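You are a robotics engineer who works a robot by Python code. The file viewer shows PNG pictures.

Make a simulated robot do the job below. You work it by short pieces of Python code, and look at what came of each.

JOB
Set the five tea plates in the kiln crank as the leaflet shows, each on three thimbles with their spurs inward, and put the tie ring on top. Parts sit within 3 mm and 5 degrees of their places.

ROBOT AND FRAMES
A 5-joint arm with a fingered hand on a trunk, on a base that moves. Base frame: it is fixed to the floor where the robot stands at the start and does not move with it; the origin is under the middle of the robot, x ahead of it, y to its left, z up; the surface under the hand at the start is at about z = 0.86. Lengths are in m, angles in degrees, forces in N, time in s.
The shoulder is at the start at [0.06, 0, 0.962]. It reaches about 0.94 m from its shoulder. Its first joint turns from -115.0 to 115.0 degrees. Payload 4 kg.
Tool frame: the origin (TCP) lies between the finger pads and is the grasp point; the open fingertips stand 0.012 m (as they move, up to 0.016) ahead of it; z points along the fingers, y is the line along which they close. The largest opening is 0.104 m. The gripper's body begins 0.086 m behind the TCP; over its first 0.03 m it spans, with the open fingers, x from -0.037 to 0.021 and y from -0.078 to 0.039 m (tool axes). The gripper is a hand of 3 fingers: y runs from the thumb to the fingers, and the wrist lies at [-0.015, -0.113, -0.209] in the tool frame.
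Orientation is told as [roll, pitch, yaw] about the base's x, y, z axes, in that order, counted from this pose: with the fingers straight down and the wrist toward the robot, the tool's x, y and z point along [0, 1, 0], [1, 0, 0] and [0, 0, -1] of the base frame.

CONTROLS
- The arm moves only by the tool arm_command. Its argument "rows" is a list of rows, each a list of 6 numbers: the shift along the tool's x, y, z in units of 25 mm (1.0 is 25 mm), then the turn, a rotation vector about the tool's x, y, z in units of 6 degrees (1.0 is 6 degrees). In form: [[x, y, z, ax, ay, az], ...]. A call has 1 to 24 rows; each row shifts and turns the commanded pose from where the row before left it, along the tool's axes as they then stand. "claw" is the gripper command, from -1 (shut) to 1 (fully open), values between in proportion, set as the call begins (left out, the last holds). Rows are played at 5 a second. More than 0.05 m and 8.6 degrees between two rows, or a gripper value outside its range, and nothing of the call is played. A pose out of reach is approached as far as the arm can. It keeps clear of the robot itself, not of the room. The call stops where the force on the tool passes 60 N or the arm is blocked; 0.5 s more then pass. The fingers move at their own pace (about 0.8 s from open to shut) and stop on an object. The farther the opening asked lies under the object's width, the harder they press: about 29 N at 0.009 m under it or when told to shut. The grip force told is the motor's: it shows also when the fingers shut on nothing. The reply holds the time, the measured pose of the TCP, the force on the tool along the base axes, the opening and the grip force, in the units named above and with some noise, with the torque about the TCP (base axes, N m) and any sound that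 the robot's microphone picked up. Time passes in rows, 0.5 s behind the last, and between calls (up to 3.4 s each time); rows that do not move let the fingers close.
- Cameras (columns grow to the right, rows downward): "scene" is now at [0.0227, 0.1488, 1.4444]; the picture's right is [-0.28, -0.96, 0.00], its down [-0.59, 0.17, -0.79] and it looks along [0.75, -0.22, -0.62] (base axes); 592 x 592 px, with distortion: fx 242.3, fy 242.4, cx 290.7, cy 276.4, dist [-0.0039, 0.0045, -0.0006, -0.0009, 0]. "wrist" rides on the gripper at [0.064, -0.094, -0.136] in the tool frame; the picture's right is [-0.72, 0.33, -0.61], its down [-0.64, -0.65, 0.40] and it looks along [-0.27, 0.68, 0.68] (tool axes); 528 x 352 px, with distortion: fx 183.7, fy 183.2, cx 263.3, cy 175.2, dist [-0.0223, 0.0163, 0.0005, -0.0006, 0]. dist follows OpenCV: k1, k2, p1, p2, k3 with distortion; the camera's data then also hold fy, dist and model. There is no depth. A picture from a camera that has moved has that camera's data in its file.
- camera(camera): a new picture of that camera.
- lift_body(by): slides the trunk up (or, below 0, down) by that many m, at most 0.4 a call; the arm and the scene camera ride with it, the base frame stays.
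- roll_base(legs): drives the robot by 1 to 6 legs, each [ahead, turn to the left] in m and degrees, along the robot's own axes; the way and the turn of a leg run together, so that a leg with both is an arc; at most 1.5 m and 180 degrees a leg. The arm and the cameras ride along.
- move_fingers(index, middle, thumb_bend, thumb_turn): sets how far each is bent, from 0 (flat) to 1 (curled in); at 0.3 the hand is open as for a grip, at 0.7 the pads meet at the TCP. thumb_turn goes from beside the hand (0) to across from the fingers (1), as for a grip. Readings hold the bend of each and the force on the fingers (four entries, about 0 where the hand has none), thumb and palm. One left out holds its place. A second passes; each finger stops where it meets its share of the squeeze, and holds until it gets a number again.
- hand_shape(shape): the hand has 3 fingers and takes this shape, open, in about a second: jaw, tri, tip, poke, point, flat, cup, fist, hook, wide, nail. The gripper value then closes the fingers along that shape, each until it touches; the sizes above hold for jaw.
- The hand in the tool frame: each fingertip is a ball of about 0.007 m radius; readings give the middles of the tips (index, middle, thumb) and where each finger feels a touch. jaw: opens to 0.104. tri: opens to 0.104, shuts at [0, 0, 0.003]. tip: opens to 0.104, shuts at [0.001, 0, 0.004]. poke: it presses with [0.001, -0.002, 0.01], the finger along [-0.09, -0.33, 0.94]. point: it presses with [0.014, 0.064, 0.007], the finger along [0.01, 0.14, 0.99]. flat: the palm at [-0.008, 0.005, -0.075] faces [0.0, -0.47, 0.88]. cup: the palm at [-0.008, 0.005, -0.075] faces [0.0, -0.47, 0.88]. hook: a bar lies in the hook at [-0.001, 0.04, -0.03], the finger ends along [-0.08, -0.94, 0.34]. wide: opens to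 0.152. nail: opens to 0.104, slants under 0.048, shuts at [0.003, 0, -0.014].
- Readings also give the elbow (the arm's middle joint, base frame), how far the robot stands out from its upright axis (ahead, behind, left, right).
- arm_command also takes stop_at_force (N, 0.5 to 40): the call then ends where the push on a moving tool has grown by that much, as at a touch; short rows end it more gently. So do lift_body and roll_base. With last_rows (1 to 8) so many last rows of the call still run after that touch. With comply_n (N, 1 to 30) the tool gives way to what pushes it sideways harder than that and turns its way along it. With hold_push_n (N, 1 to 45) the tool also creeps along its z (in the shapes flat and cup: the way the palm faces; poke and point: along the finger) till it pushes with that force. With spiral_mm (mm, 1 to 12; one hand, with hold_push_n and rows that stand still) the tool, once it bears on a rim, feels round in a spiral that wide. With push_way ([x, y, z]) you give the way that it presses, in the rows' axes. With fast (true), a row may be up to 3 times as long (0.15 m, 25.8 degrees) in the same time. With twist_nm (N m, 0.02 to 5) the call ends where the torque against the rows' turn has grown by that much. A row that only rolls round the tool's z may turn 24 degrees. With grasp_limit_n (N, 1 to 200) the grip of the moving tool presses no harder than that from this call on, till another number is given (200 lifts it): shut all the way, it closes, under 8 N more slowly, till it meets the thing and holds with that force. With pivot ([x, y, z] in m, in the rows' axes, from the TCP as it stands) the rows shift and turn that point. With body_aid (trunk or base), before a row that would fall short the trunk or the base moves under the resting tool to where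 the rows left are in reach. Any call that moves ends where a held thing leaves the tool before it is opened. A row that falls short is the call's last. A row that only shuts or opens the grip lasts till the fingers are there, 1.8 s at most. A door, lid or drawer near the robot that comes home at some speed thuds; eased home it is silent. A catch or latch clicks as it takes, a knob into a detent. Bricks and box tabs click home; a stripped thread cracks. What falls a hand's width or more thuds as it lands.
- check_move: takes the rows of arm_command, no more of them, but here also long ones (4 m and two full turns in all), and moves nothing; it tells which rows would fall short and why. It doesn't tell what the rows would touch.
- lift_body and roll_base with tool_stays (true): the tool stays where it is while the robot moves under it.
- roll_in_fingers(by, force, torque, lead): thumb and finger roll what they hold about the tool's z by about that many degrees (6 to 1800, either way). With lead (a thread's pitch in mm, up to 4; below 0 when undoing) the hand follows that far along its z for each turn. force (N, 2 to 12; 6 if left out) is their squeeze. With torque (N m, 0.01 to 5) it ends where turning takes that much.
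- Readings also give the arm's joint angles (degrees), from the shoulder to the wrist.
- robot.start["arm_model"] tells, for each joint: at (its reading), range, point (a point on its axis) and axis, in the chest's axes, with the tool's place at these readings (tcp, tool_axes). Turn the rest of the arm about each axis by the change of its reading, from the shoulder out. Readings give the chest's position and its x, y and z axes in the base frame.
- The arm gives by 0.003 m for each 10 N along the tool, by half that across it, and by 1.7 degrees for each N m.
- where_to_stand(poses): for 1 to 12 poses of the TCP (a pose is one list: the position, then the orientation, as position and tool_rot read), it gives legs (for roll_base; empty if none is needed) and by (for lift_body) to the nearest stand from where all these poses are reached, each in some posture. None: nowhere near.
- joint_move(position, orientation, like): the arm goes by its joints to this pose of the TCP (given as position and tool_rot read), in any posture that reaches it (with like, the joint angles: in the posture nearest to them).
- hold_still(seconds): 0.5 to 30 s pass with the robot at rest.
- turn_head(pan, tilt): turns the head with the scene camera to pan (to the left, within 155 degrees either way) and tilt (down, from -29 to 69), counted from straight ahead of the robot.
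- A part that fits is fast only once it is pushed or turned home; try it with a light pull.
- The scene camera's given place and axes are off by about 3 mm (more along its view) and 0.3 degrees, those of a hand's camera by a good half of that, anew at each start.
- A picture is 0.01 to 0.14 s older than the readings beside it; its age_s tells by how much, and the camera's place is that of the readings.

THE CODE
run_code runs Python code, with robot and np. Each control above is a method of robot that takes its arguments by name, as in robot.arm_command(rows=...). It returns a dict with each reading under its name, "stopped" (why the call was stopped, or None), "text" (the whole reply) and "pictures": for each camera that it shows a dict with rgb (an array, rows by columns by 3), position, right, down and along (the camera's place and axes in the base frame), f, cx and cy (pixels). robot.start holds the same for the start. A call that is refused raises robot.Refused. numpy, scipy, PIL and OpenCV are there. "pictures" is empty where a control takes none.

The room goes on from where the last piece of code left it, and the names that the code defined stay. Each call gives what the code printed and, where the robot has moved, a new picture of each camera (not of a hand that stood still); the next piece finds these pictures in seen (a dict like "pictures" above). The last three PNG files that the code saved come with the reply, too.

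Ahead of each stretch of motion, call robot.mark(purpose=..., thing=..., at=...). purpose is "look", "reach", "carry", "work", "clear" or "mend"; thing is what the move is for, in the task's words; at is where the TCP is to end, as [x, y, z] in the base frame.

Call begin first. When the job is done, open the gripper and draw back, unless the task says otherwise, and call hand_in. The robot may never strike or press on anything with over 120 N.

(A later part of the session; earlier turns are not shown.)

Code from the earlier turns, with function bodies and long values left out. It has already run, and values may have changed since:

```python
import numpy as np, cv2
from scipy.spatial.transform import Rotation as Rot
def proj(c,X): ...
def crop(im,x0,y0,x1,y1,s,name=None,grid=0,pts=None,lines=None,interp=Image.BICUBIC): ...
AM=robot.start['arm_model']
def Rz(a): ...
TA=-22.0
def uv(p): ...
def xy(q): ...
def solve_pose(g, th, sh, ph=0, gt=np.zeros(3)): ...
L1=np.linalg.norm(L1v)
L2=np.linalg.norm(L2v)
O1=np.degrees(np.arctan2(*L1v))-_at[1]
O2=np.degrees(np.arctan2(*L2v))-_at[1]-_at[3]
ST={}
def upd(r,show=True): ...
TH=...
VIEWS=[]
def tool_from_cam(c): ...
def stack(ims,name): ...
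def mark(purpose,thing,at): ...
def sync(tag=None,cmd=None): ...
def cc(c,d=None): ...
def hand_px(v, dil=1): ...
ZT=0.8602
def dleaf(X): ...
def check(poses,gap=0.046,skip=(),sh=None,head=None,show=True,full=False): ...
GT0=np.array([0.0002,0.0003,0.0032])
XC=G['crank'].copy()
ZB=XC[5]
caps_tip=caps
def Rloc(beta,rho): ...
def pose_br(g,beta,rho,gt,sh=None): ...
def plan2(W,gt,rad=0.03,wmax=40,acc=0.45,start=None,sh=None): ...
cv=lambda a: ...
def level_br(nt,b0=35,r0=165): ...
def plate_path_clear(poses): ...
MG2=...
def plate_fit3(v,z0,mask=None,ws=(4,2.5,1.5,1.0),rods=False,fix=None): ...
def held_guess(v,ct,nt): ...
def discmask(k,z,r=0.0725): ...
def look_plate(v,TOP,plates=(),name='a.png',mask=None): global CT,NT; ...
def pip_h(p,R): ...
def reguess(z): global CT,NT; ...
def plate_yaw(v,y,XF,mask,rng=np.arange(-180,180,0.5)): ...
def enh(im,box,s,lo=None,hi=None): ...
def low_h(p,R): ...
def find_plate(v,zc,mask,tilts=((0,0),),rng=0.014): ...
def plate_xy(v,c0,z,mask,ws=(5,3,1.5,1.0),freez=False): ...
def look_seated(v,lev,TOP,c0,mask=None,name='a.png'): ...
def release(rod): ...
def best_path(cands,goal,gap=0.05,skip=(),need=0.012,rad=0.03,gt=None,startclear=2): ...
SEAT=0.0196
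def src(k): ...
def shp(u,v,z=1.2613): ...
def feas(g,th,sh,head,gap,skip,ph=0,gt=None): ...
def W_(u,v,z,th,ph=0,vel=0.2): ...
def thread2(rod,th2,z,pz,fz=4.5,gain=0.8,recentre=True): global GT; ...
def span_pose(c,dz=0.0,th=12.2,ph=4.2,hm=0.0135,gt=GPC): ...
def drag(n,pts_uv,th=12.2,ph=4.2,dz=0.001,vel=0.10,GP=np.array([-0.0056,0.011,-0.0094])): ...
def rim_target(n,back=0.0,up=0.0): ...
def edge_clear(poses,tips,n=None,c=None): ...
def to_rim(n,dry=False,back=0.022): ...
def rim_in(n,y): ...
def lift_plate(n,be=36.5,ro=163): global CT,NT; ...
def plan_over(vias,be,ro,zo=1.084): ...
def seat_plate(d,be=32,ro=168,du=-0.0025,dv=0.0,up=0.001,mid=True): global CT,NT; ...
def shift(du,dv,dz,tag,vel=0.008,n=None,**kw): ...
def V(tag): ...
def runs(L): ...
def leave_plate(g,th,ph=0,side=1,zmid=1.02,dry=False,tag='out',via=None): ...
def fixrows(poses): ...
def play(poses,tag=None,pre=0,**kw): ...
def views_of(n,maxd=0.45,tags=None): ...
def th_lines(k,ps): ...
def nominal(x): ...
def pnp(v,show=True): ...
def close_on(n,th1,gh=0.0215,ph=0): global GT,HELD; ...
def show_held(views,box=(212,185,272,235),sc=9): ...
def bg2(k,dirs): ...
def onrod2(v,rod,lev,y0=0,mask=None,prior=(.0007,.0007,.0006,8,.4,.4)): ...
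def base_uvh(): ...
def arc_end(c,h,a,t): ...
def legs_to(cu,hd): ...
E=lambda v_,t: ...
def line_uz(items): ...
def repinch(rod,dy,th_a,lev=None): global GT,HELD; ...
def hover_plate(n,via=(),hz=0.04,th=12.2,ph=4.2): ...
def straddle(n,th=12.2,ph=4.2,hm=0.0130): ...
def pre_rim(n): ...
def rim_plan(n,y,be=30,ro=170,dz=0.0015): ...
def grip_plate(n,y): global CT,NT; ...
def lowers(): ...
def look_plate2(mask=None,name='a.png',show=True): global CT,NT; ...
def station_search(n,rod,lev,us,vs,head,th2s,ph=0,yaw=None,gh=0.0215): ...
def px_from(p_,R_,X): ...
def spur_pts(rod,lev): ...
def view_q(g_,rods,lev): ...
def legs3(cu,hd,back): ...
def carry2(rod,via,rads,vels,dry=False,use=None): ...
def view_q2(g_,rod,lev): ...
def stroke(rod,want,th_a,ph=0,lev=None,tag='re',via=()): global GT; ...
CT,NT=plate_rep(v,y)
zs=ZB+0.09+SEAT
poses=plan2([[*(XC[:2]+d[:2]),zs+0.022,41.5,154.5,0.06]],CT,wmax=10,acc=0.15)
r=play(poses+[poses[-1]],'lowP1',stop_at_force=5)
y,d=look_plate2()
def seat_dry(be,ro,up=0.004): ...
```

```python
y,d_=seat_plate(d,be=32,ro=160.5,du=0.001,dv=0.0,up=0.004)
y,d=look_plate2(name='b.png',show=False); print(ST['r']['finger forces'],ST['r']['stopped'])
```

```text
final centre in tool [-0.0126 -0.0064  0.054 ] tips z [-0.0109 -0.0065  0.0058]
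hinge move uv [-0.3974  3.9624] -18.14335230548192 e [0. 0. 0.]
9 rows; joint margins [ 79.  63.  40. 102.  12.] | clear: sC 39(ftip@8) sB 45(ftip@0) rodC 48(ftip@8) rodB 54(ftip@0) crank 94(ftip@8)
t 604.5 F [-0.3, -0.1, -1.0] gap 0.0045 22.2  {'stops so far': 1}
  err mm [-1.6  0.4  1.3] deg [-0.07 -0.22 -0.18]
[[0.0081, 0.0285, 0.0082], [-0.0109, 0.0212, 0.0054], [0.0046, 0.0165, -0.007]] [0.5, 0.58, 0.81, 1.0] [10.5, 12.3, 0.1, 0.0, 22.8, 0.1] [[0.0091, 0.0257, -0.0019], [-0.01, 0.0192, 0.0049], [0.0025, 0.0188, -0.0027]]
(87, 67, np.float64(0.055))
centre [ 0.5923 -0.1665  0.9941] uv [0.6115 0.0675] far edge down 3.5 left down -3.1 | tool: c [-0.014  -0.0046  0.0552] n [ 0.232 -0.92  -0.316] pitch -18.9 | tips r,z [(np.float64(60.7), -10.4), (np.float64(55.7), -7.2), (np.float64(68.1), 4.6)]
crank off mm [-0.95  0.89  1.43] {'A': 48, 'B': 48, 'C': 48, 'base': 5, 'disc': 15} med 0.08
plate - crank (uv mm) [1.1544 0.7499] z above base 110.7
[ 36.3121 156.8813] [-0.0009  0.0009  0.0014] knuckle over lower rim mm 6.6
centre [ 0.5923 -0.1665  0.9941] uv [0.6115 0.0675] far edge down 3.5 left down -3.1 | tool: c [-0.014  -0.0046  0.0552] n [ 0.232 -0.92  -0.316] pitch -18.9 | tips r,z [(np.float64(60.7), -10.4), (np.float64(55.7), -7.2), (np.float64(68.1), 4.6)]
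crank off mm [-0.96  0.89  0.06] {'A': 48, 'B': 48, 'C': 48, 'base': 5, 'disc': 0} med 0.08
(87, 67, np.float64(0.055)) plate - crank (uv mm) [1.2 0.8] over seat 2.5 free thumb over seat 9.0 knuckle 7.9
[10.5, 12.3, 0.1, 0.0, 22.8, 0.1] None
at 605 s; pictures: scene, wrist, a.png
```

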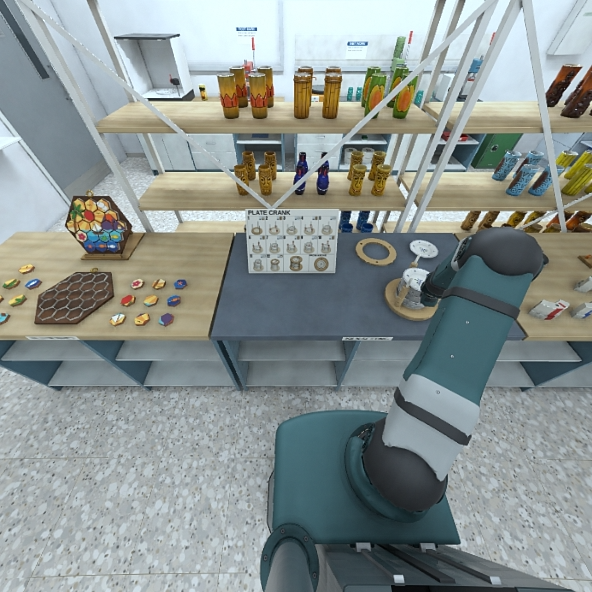

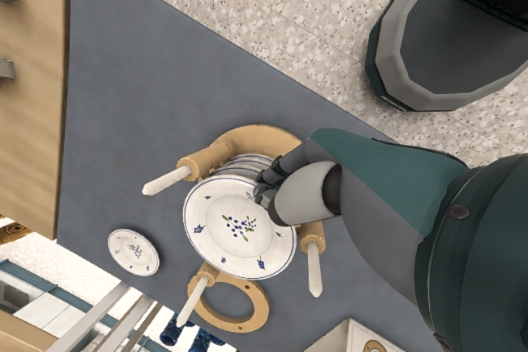

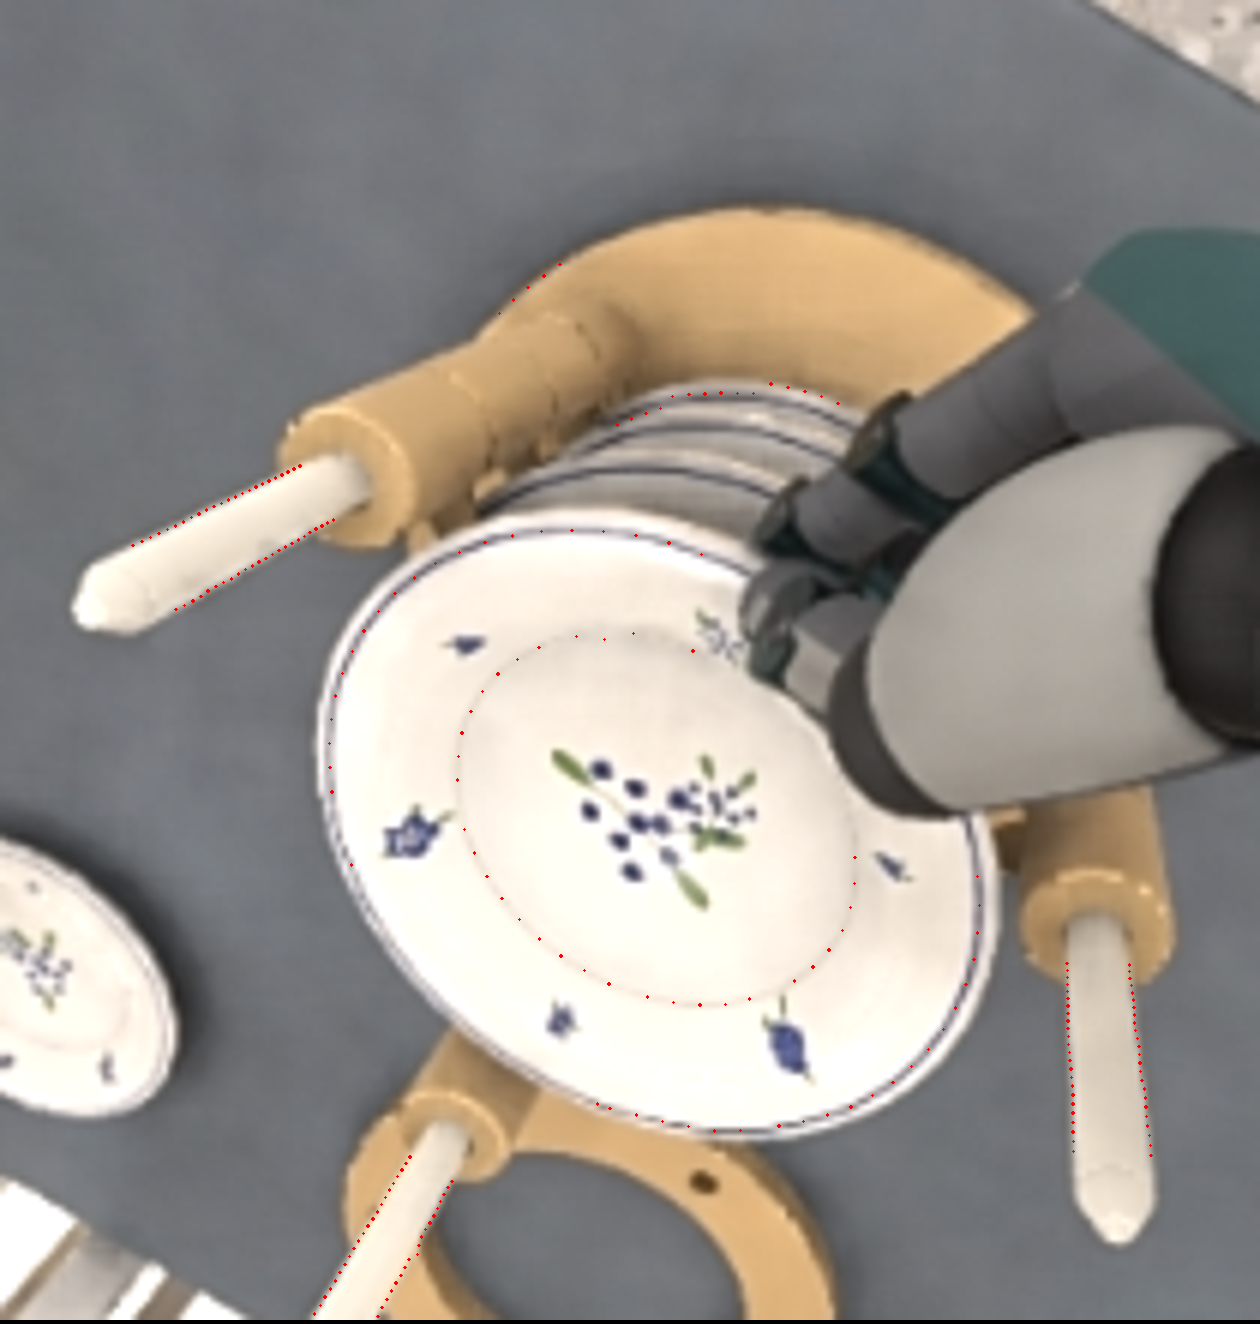

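```python
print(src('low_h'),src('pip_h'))
vs_=[w for w in VIEWS if w['rgb'].shape[1]==528 and w['tag'] in ('seatP','easeP2a','ctrP2','p3low')][1:]
for w in vs_:
    lev=3 if w is vs_[-1] else 2
    y_,q_,pts=plate_fit3(w,held_guess(w,np.array([-0.006,-0.005,0.053]),np.array([0.18,-0.915,-0.36])),rods=True,mask=MG2,ws=(6,4,2.5,1.5,1.0)); p_,R_=tool_from_cam(w)
    print(w['tag'],'tcp-crank uv',(uv(p_[:2]-XC[:2])*1000).round(1),'tcp over seat',round((p_[2]-ZB-0.03*lev-SEAT)*1000,1),'plate',(uv(y_[:2]-XC[:2])*1000).round(1),round((y_[2]-ZB-0.03*lev-SEAT)*1000,1),y_[3:5].round(1),'c tool',(R_.T@(y_[:3]-p_)).round(4))
```

```text
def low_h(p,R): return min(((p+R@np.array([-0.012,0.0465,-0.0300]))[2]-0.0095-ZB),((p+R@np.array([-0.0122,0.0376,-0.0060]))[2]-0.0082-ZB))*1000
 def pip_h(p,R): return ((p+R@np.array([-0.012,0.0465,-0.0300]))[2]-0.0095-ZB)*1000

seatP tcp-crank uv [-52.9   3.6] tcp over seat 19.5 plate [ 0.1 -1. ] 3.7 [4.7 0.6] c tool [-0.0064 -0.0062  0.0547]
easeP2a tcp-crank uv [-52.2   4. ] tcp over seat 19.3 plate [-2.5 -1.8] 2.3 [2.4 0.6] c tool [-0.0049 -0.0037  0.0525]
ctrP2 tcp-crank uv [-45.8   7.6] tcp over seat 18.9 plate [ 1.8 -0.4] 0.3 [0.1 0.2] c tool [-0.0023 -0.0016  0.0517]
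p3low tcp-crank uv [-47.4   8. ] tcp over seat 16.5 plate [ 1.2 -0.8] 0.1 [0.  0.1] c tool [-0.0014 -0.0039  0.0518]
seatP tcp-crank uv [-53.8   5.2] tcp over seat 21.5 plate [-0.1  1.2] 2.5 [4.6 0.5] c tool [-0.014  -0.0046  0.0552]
at 605 s; pictures: none, as the robot has not moved
```

```python
mark('clear','tea plate',ST['p'])
r=robot.move_fingers(index=0.515,middle=0.555); upd(r); sync('easeP1'); print(r['fingertips'],r['bend'],r['finger forces'],r.get('touch')); ST['ptips']=np.array(r['fingertips'])
y,d=look_plate2()
```

```text
t 605.8 stop None p [0.5432, -0.1423, 1.0128] [25.2, 65.6, 165.2] F [0.6, 0.3, -1.2] [-0.01, 0.01, -0.03] gap 0.0059 0.9
[[0.0064, 0.0334, 0.0054], [-0.0106, 0.0164, 0.0043], [0.0054, 0.0193, -0.0102]] [0.49, 0.63, 0.85, 1.0] [0.1, 0.4, 0.1, 0.0, 0.4, 0.0] [None, [-0.0089, 0.0097, 0.0018], [0.0033, 0.0168, -0.003]]
centre [ 0.5947 -0.173   0.9961] uv [0.6162 0.0623] far edge down 6.7 left down -5.8 | tool: c [-0.01   -0.0081  0.0601] n [ 0.281 -0.923 -0.261] pitch -15.8 | tips r,z [(np.float64(67.9), -19.4), (np.float64(60.4), -8.2), (np.float64(77.0), -2.5)]
crank off mm [-1.    0.69  0.06] {'A': 48, 'B': 48, 'C': 48, 'base': 5, 'disc': 0} med 0.09
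(86, 81, np.float64(0.056)) plate - crank (uv mm) [ 5.8 -4.2] over seat 4.5 free thumb over seat 9.0 knuckle 7.9
at 606 s; pictures: scene, wrist, a.png
```

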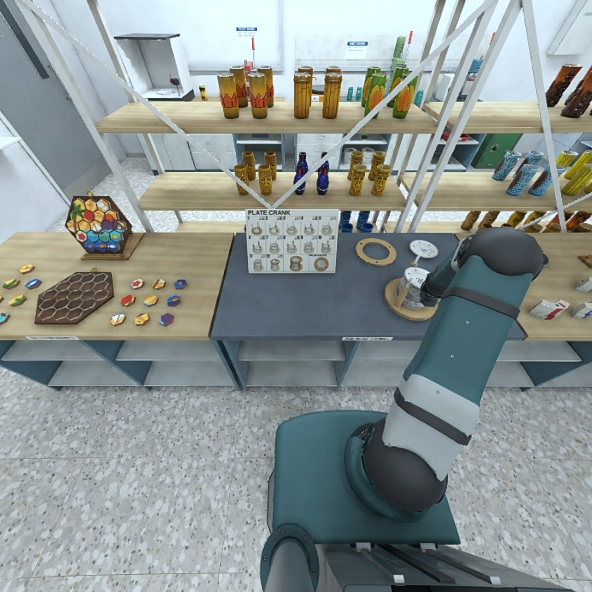

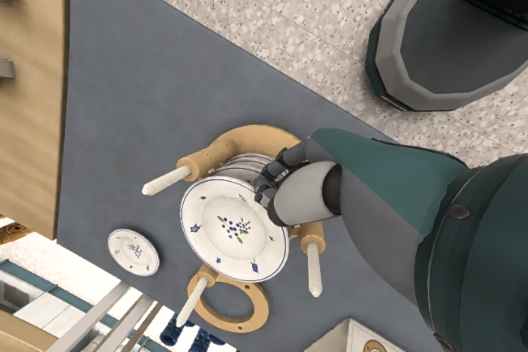

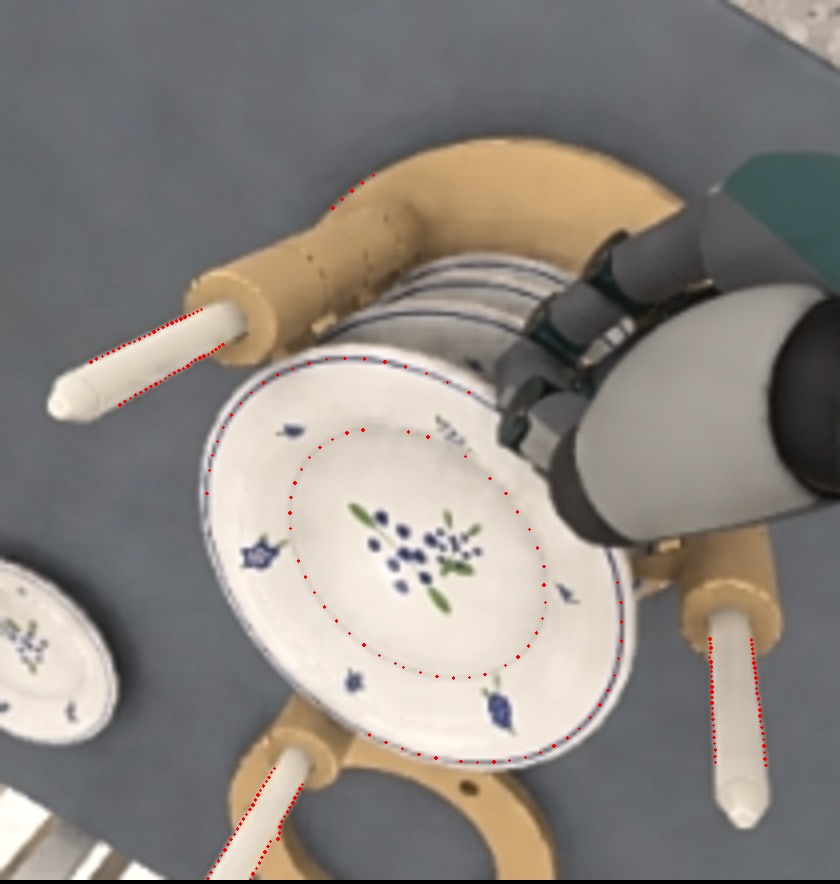

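```python
mark('mend','tea plate',ST['p']+np.r_[xy([-0.005,0.0035]),-0.002])
r=shift(-0.005,0.0035,-0.002,'ctrP1a',stop_at_force=4); print(r['fingertips'],r['bend'],r['finger forces'],r.get('touch'))
y,d=look_plate2()
```

```text
t 606.7 F [-0.3, -0.2, -0.9] gap 0.0036 0.6 STOP stopped in row 2: the held thing left the tool; the commanded pose is  {'stops so far': 1}
  err mm [ 4.4 -4.8  2.7] deg [ 0.05 -0.06  0.04]
[[0.0047, 0.0302, 0.0032], [-0.0104, 0.0256, 0.0052], [0.0013, 0.0186, -0.0123]] [0.53, 0.55, 0.83, 1.0] [0.6, 0.2, 0.1, 0.1, 0.0, 0.0] [[0.0074, 0.0242, 0.0007], None, None]
centre [ 0.5946 -0.1721  0.994 ] uv [0.6158 0.0631] far edge down 3.2 left down -2.7 | tool: c [-0.0102 -0.0048  0.06  ] n [ 0.224 -0.92  -0.321] pitch -19.2 | tips r,z [(np.float64(67.6), -10.7), (np.float64(61.8), -10.5), (np.float64(76.8), 4.2)]
crank off mm [-0.28  0.55  0.07] {'A': 48, 'B': 48, 'C': 48, 'base': 6, 'disc': 0} med 0.09
(90, 83, np.float64(0.068)) plate - crank (uv mm) [ 4.6 -3.5] over seat 2.4 free thumb over seat 9.8 knuckle 8.7
at 607 s; pictures: scene, wrist, a.png
```

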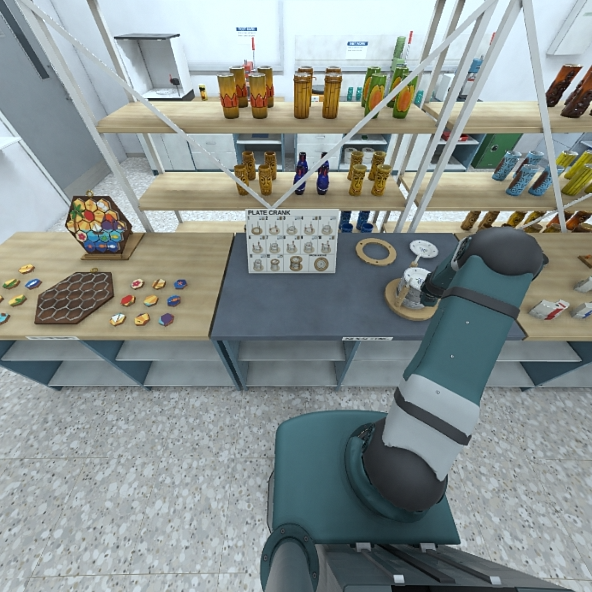

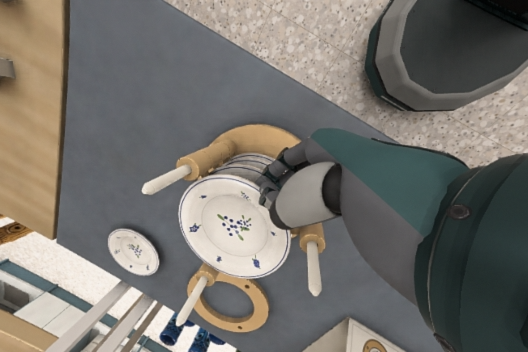

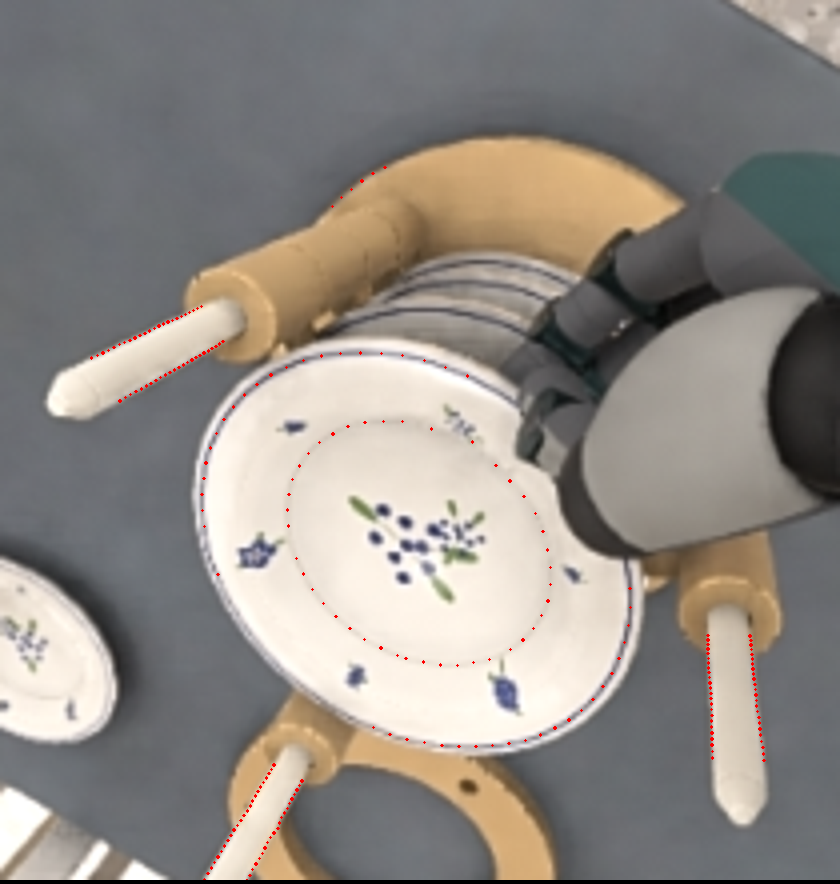

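```python
ST['ptips']=np.array(r['fingertips'])
r=shift(-0.0055,0.0042,0.0,'ctrP1b',vel=0.008); print(r['fingertips'],r['bend'],r['finger forces'],r.get('touch'))
y,d=look_plate2()
```

```text
t 609.6 F [-0.5, 0.6, -0.5] gap 0.0035 0.8  {'stops so far': 1}
  err mm [ 0.5 -0.2 -1.2] deg [ 0.04  0.01 -0.01]
[[0.006, 0.0296, 0.003], [-0.0104, 0.0256, 0.0052], [0.0013, 0.0186, -0.0123]] [0.53, 0.55, 0.83, 1.0] [0.4, 0.2, 0.1, 0.0, 0.0, 0.0] [[0.0069, 0.0245, 0.0013], [-0.0099, 0.0198, 0.0038], None]
centre [ 0.5914 -0.166   0.9932] uv [0.6105 0.0676] far edge down 2.5 left down -1.8 | tool: c [-0.0103 -0.0052  0.0595] n [ 0.209 -0.92  -0.333] pitch -19.9 | tips r,z [(np.float64(67.7), -9.8), (np.float64(61.6), -10.3), (np.float64(76.4), 4.4)]
crank off mm [0.59 1.47 0.05] {'A': 48, 'B': 48, 'C': 48, 'base': 5, 'disc': 0} med 0.11
(90, 79, np.float64(0.059)) plate - crank (uv mm) [-1.1 -0.3] over seat 1.6 free thumb over seat 8.6 knuckle 7.5
at 610 s; pictures: scene, wrist, a.png
```

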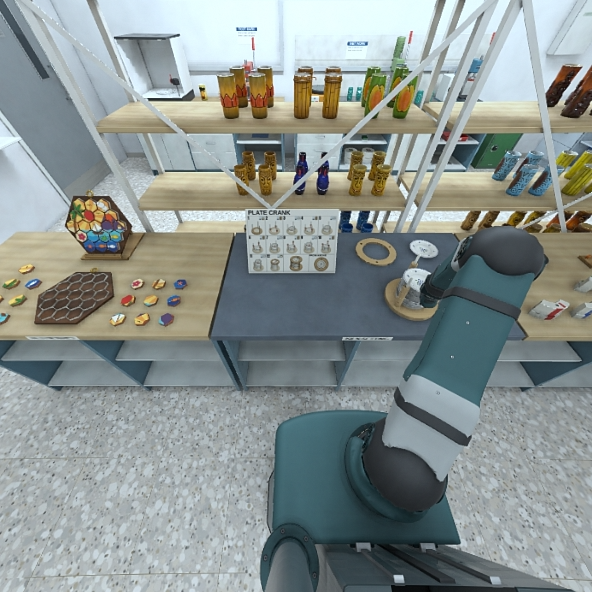

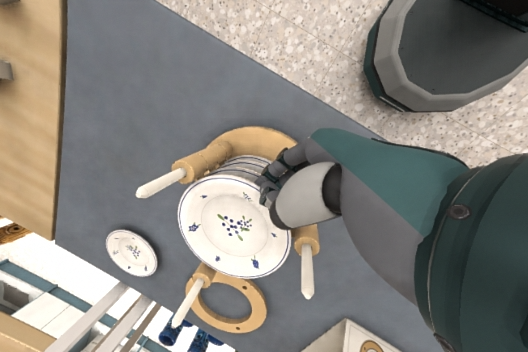

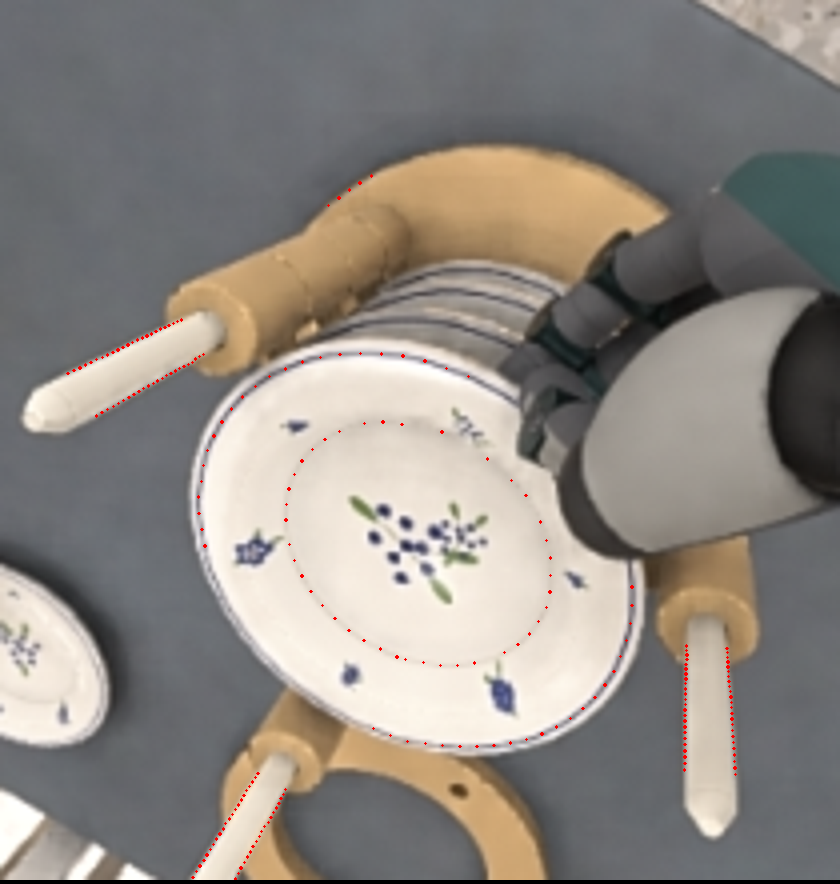

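```python
mark('carry','tea plate',ST['p']+np.r_[xy([0.001,0]),-0.005])
r=shift(0.001,0.0,-0.005,'ctrP1c',vel=0.008); print(r['fingertips'],r['bend'],r['finger forces'],r.get('touch'))
y,d=look_plate2()
```

```text
t 611.6 F [0.6, -0.6, -1.1] gap 0.0055 0.4  {'stops so far': 1}
  err mm [-0.6 -1.2  1.2] deg [-0.02 -0.05 -0.07]
[[0.0057, 0.0297, 0.0049], [-0.0094, 0.0242, 0.005], [0.0013, 0.0186, -0.0123]] [0.51, 0.57, 0.84, 1.0] [0.1, 0.7, 0.0, 0.1, 0.0, 0.0] [None, [-0.0091, 0.0181, 0.0022], None]
centre [ 0.5912 -0.1684  0.9915] uv [0.6112 0.0654] far edge down 0.1 left down -0.0 | tool: c [-0.0092 -0.0069  0.0589] n [ 0.175 -0.912 -0.371] pitch -22.2 | tips r,z [(np.float64(66.0), -10.8), (np.float64(61.6), -8.4), (np.float64(76.2), 5.0)]
crank off mm [0.31 0.78 0.06] {'A': 47, 'B': 48, 'C': 48, 'base': 6, 'disc': 0} med 0.08
(93, 81, np.float64(0.052)) plate - crank (uv mm) [-0.4 -1.7] over seat -0.1 free thumb over seat 4.7 knuckle 3.6
at 612 s; pictures: scene, wrist, a.png
```

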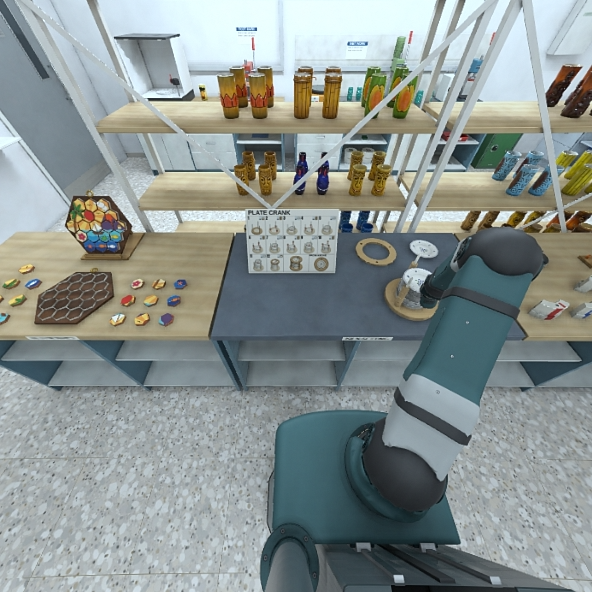

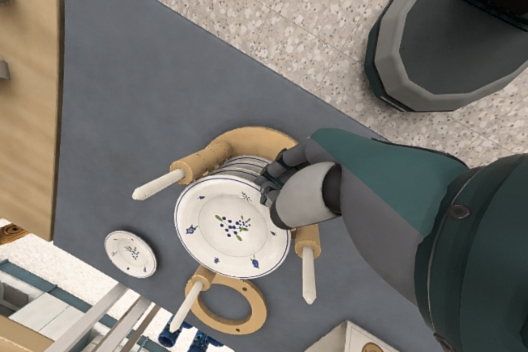

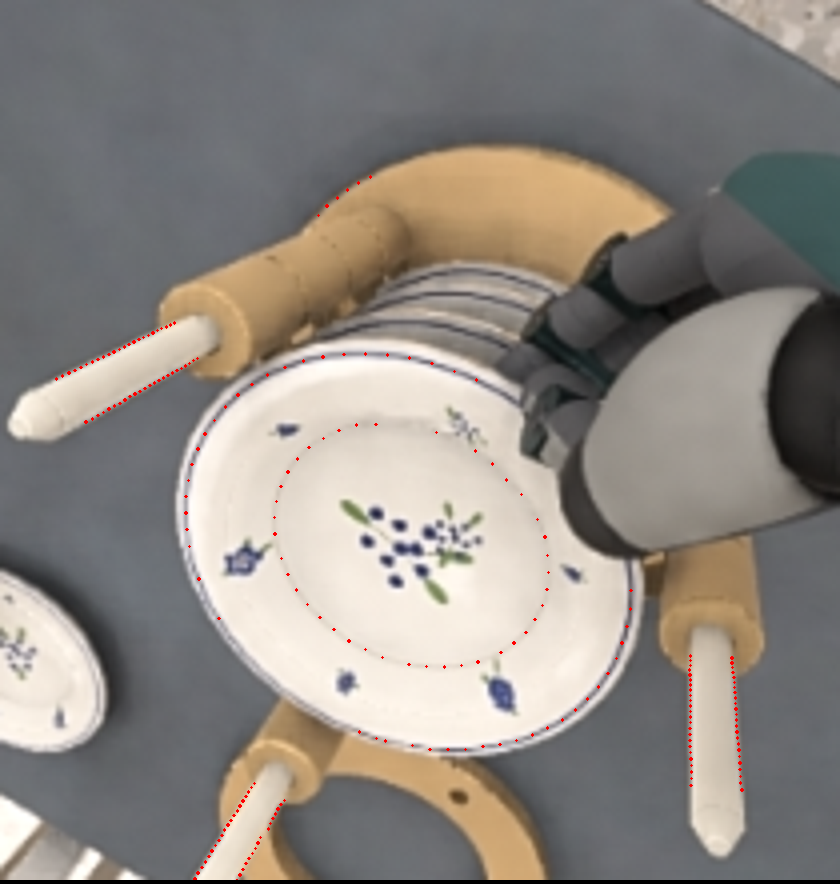

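```python
mark('clear','tea plate',ST['p']+np.r_[xy([0,0.0012]),-0.002])
r=shift(0.0003,0.0013,-0.002,'ctrP1d',vel=0.005); print(r['fingertips'],r['bend'],r['finger forces'],r.get('touch'))
y,d=look_plate2()
```

```text
t 613.1 F [0.3, 1.0, 0.8] gap 0.0056 0.0  {'stops so far': 1}
  err mm [ 0.5  0.9 -0.5] deg [ 0.06 -0.1  -0.05]
[[0.0057, 0.0297, 0.0049], [-0.0112, 0.0267, 0.0046], [0.0007, 0.0184, -0.0116]] [0.51, 0.55, 0.84, 1.0] [0.0, 0.0, 0.0, 0.0, 0.1, 0.0] None
centre [ 0.5917 -0.1684  0.9911] uv [0.6117 0.0655] far edge down 0.1 left down 0.0 | tool: c [-0.0068 -0.0088  0.0588] n [ 0.173 -0.912 -0.372] pitch -22.2 | tips r,z [(np.float64(66.1), -12.9), (np.float64(63.6), -13.0), (np.float64(75.7), 2.7)]
crank off mm [0.68 0.82 0.05] {'A': 48, 'B': 48, 'C': 48, 'base': 5, 'disc': 0} med 0.08
(91, 85, np.float64(0.055)) plate - crank (uv mm) [-0.2 -1.8] over seat -0.5 free thumb over seat 2.2 knuckle 1.1
at 613 s; pictures: scene, wrist, a.png
```

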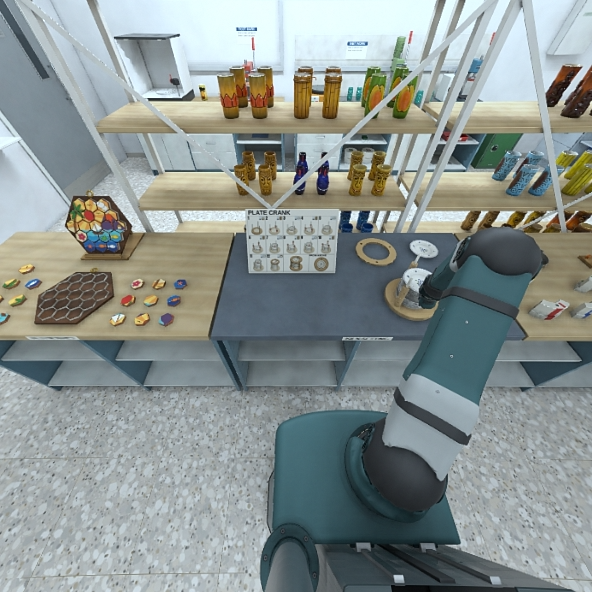

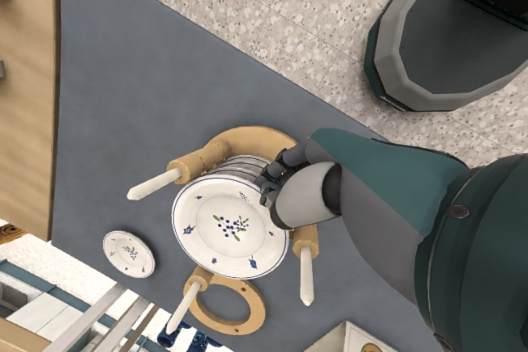

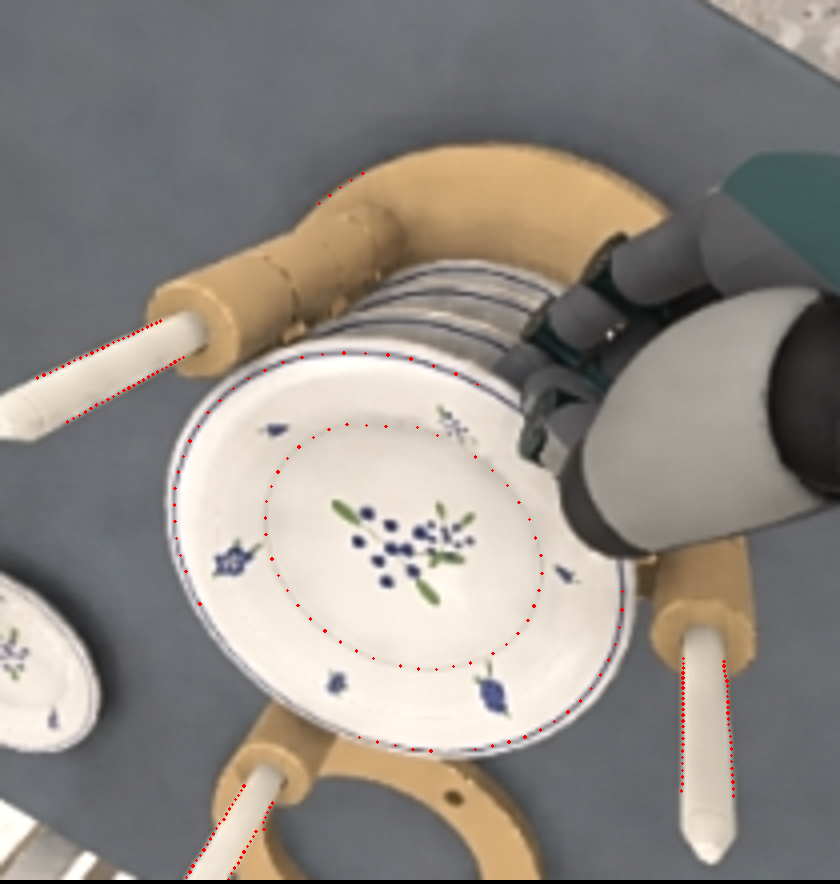

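```python
ST['plate_top']=ZB+0.09+SEAT; ST['plate_c']=XC[:2]+xy([-0.0002,-0.0018]); ST['lev']=4
if '_dleaf0' not in globals(): _dleaf0=dleaf
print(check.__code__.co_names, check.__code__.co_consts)
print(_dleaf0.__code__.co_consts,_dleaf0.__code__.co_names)
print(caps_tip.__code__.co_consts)
print(AM.keys() if isinstance(AM,dict) else AM, L1,L2,O1,O2)
print(robot.start['arm_model'])
```

```text
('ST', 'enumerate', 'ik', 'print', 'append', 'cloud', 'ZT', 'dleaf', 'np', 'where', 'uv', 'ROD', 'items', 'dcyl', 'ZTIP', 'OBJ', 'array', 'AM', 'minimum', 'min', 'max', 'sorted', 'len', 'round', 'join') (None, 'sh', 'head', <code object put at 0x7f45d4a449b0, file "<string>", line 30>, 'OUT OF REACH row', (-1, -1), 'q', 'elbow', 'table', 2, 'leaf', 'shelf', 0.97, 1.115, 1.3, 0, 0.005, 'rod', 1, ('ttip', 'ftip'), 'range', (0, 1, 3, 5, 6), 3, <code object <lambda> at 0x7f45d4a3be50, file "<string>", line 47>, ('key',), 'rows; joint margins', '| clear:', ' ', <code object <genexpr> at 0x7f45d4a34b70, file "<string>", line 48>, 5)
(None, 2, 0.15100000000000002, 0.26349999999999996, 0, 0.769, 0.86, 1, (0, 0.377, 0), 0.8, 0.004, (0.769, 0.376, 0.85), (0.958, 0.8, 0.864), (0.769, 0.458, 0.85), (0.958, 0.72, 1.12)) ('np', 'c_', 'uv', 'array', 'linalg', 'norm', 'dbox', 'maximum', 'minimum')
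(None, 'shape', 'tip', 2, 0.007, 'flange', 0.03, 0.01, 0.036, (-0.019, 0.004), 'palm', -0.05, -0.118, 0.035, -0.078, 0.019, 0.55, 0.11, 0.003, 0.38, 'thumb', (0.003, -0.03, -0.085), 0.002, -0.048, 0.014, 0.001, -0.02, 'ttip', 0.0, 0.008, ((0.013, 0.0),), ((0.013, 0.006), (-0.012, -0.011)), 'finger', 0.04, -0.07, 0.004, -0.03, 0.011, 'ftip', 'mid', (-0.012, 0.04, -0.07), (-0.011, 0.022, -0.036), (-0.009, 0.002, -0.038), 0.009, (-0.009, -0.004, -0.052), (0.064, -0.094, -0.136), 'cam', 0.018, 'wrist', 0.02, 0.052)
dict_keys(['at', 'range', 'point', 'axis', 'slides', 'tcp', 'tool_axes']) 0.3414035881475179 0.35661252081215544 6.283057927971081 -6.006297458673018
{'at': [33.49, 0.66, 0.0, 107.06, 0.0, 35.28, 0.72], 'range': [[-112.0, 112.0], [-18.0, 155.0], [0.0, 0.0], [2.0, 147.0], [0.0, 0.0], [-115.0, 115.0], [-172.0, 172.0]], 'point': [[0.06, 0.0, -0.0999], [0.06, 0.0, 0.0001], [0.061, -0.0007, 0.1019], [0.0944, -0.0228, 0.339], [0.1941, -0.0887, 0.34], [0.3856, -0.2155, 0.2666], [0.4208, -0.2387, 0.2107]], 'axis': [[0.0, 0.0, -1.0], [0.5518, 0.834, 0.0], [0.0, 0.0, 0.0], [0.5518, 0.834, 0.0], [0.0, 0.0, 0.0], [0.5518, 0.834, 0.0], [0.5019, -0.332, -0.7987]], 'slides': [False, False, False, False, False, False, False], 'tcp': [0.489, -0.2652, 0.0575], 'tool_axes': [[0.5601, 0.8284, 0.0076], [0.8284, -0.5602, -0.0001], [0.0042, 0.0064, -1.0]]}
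at 613 s; pictures: none, as the robot has not moved
```

```python
LEAF=dict(du=0.,dv=0.,yaw=0.); LC=np.array([0.92,0.588])
def dleaf(X):
    X=np.asarray(X,float); w=uv(X[:,:2])-LC-[LEAF['du'],LEAF['dv']]; w=w@Rz(LEAF['yaw'])[:2,:2]+LC
    return _dleaf0(np.c_[xy(w),X[:,2]])
Xt=np.array([[0.9,0.2,1.0],[1.0,0.3,0.9]]); print(dleaf(Xt),_dleaf0(Xt))
sv=(ST['shape'],ST['ptips']); ST['shape']='tip'; ST['ptips']=None
def pick_best(n,sh,ths=(-50,-35,-20,0,20,35,50),phs=(-12,-6,0,6),gh=0.0215):
    out=[]
    for t in ths:
        row=[]
        for ph_ in phs:
            try: p_,R_,yw,al=solve_pose(np.r_[TH[n][:2],ZT+gh],t,sh,ph_,GT0)
            except Exception: row.append('   --'); continue
            rs,m=check([(p_,R_)],0.05,skip=[n],sh=sh,head=TA,show=False,full=True)
            if rs==-1 or np.min(m)<1: row.append('   --'); continue
            row.append('%5d'%(rs['leaf'][0]*1000))
        out.append('%d:%s'%(t,''.join(row)))
    return ' | '.join(out)
for du in (-0.2,-0.25,-0.30,-0.33):
  LEAF['du']=du
  for zs_ in (1.26,1.32,1.38):
    print(du,zs_,'X1',pick_best('X1',shp(0.248,0.62,zs_),ths=(-50,-30,0,30,50),phs=(-10,0)))
LEAF['du']=0; ST['shape'],ST['ptips']=sv
```

```text
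[ 0.0778 -0.0199] [ 0.0778 -0.0199]
-0.2 1.26 X1 -50:  -72  -59 | -30:  -46  -32 | 0:  -33   -- | 30:  -56  -41 | 50:  -88  -74
-0.2 1.32 X1 -50:  -74  -61 | -30:  -48  -40 | 0:  -40   -- | 30:  -57  -45 | 50:  -87  -76
-0.2 1.38 X1 -50:  -84   -- | -30:   --   -- | 0:   --   -- | 30:   --   -- | 50:   --   --
-0.25 1.26 X1 -50:  -48  -32 | -30:  -18   -8 | 0:   -9   -- | 30:  -28  -16 | 50:  -65  -49
-0.25 1.32 X1 -50:  -51  -35 | -30:  -22  -19 | 0:  -18   -- | 30:  -32  -21 | 50:  -69  -53
-0.25 1.38 X1 -50:  -72   -- | -30:   --   -- | 0:   --   -- | 30:   --   -- | 50:   --   --
-0.3 1.26 X1 -50:  -15   -1 | -30:    9   13 | 0:   13   -- | 30:    0   10 | 50:  -31  -16
-0.3 1.32 X1 -50:  -19   -5 | -30:    5    0 | 0:    2   -- | 30:   -3    4 | 50:  -38  -21
-0.3 1.38 X1 -50:  -53   -- | -30:   --   -- | 0:   --   -- | 30:   --   -- | 50:   --   --
-0.33 1.26 X1 -50:    4   16 | -30:   26   27 | 0:   28   -- | 30:   19   26 | 50:   -9    3
-0.33 1.32 X1 -50:    0   12 | -30:   22   12 | 0:   16   -- | 30:   14   18 | 50:  -17   -2
-0.33 1.38 X1 -50:  -36   -- | -30:   --   -- | 0:   --   -- | 30:   --   -- | 50:   --   --
at 613 s; pictures: none, as the robot has not moved
```

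```python
Xs=np.r_[xy([0.92,0.42]),1.02]; cand=[]
for v in VIEWS:
    k=cc(v); pos=k['position']; dd=Xs-pos
    if dd@k['along']<=0: continue
    px=proj(k,Xs[None])[0]; Hh,Ww=v['rgb'].shape[:2]
    if 10<px[0]<Ww-10 and 10<px[1]<Hh-10:
        az=np.degrees(np.arctan2(*uv(dd[:2])[::-1])); 
        if Ww==528 and hand_px(v)[int(px[1]),int(px[0])]: continue
        cand.append((az,v,px,np.linalg.norm(dd)))
cand.sort(key=lambda c:-c[0]); ims=[]
for az,v,px,d_ in cand[:14]: print(v['tag'],v['rgb'].shape,round(az),px.round(0),round(d_,2),uv(cc(v)['position'][:2]).round(2),cc(v)['position'][2].round(2))
for az,v,px,d_ in cand[:4]: ims.append(np.array(crop(np.clip(v['rgb']*1.1,0,255),0,0,528,352,2)) if v['rgb'].shape[1]==528 else None)
ims=[i for i in ims if i is not None]
stack(ims[:2],'a.png'); stack(ims[2:4],'b.png')
```

```text
upM3 (352, 528, 3) 51 [ 79. 233.] 0.28 [0.82 0.3 ] 1.25
overP3 (352, 528, 3) 42 [244. 339.] 0.67 [ 0.45 -0.01] 1.23
seatA (352, 528, 3) 41 [364.  87.] 0.54 [0.52 0.07] 0.92
relA0 (352, 528, 3) 41 [364.  87.] 0.54 [0.52 0.07] 0.92
seatA (352, 528, 3) 41 [360.  85.] 0.54 [0.52 0.07] 0.93
pivA (352, 528, 3) 41 [310.  58.] 0.52 [0.53 0.08] 1.08
seatA (352, 528, 3) 40 [362.  56.] 0.52 [0.53 0.09] 0.96
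relA1 (352, 528, 3) 40 [361.  57.] 0.52 [0.53 0.09] 0.96
pivA (352, 528, 3) 40 [309.  27.] 0.51 [0.54 0.1 ] 1.1
outC2 (352, 528, 3) 34 [ 61. 162.] 0.51 [0.54 0.16] 1.24
nose1 (352, 528, 3) 33 [ 39. 126.] 0.4 [0.63 0.23] 1.24
outB2b (352, 528, 3) 33 [ 35. 126.] 0.4 [0.63 0.23] 1.24
pivC (352, 528, 3) 31 [105.  98.] 0.55 [0.47 0.15] 1.18
seatC (352, 528, 3) 31 [91. 79.] 0.54 [0.47 0.15] 1.14
at 613 s; pictures: a.png, b.png
```

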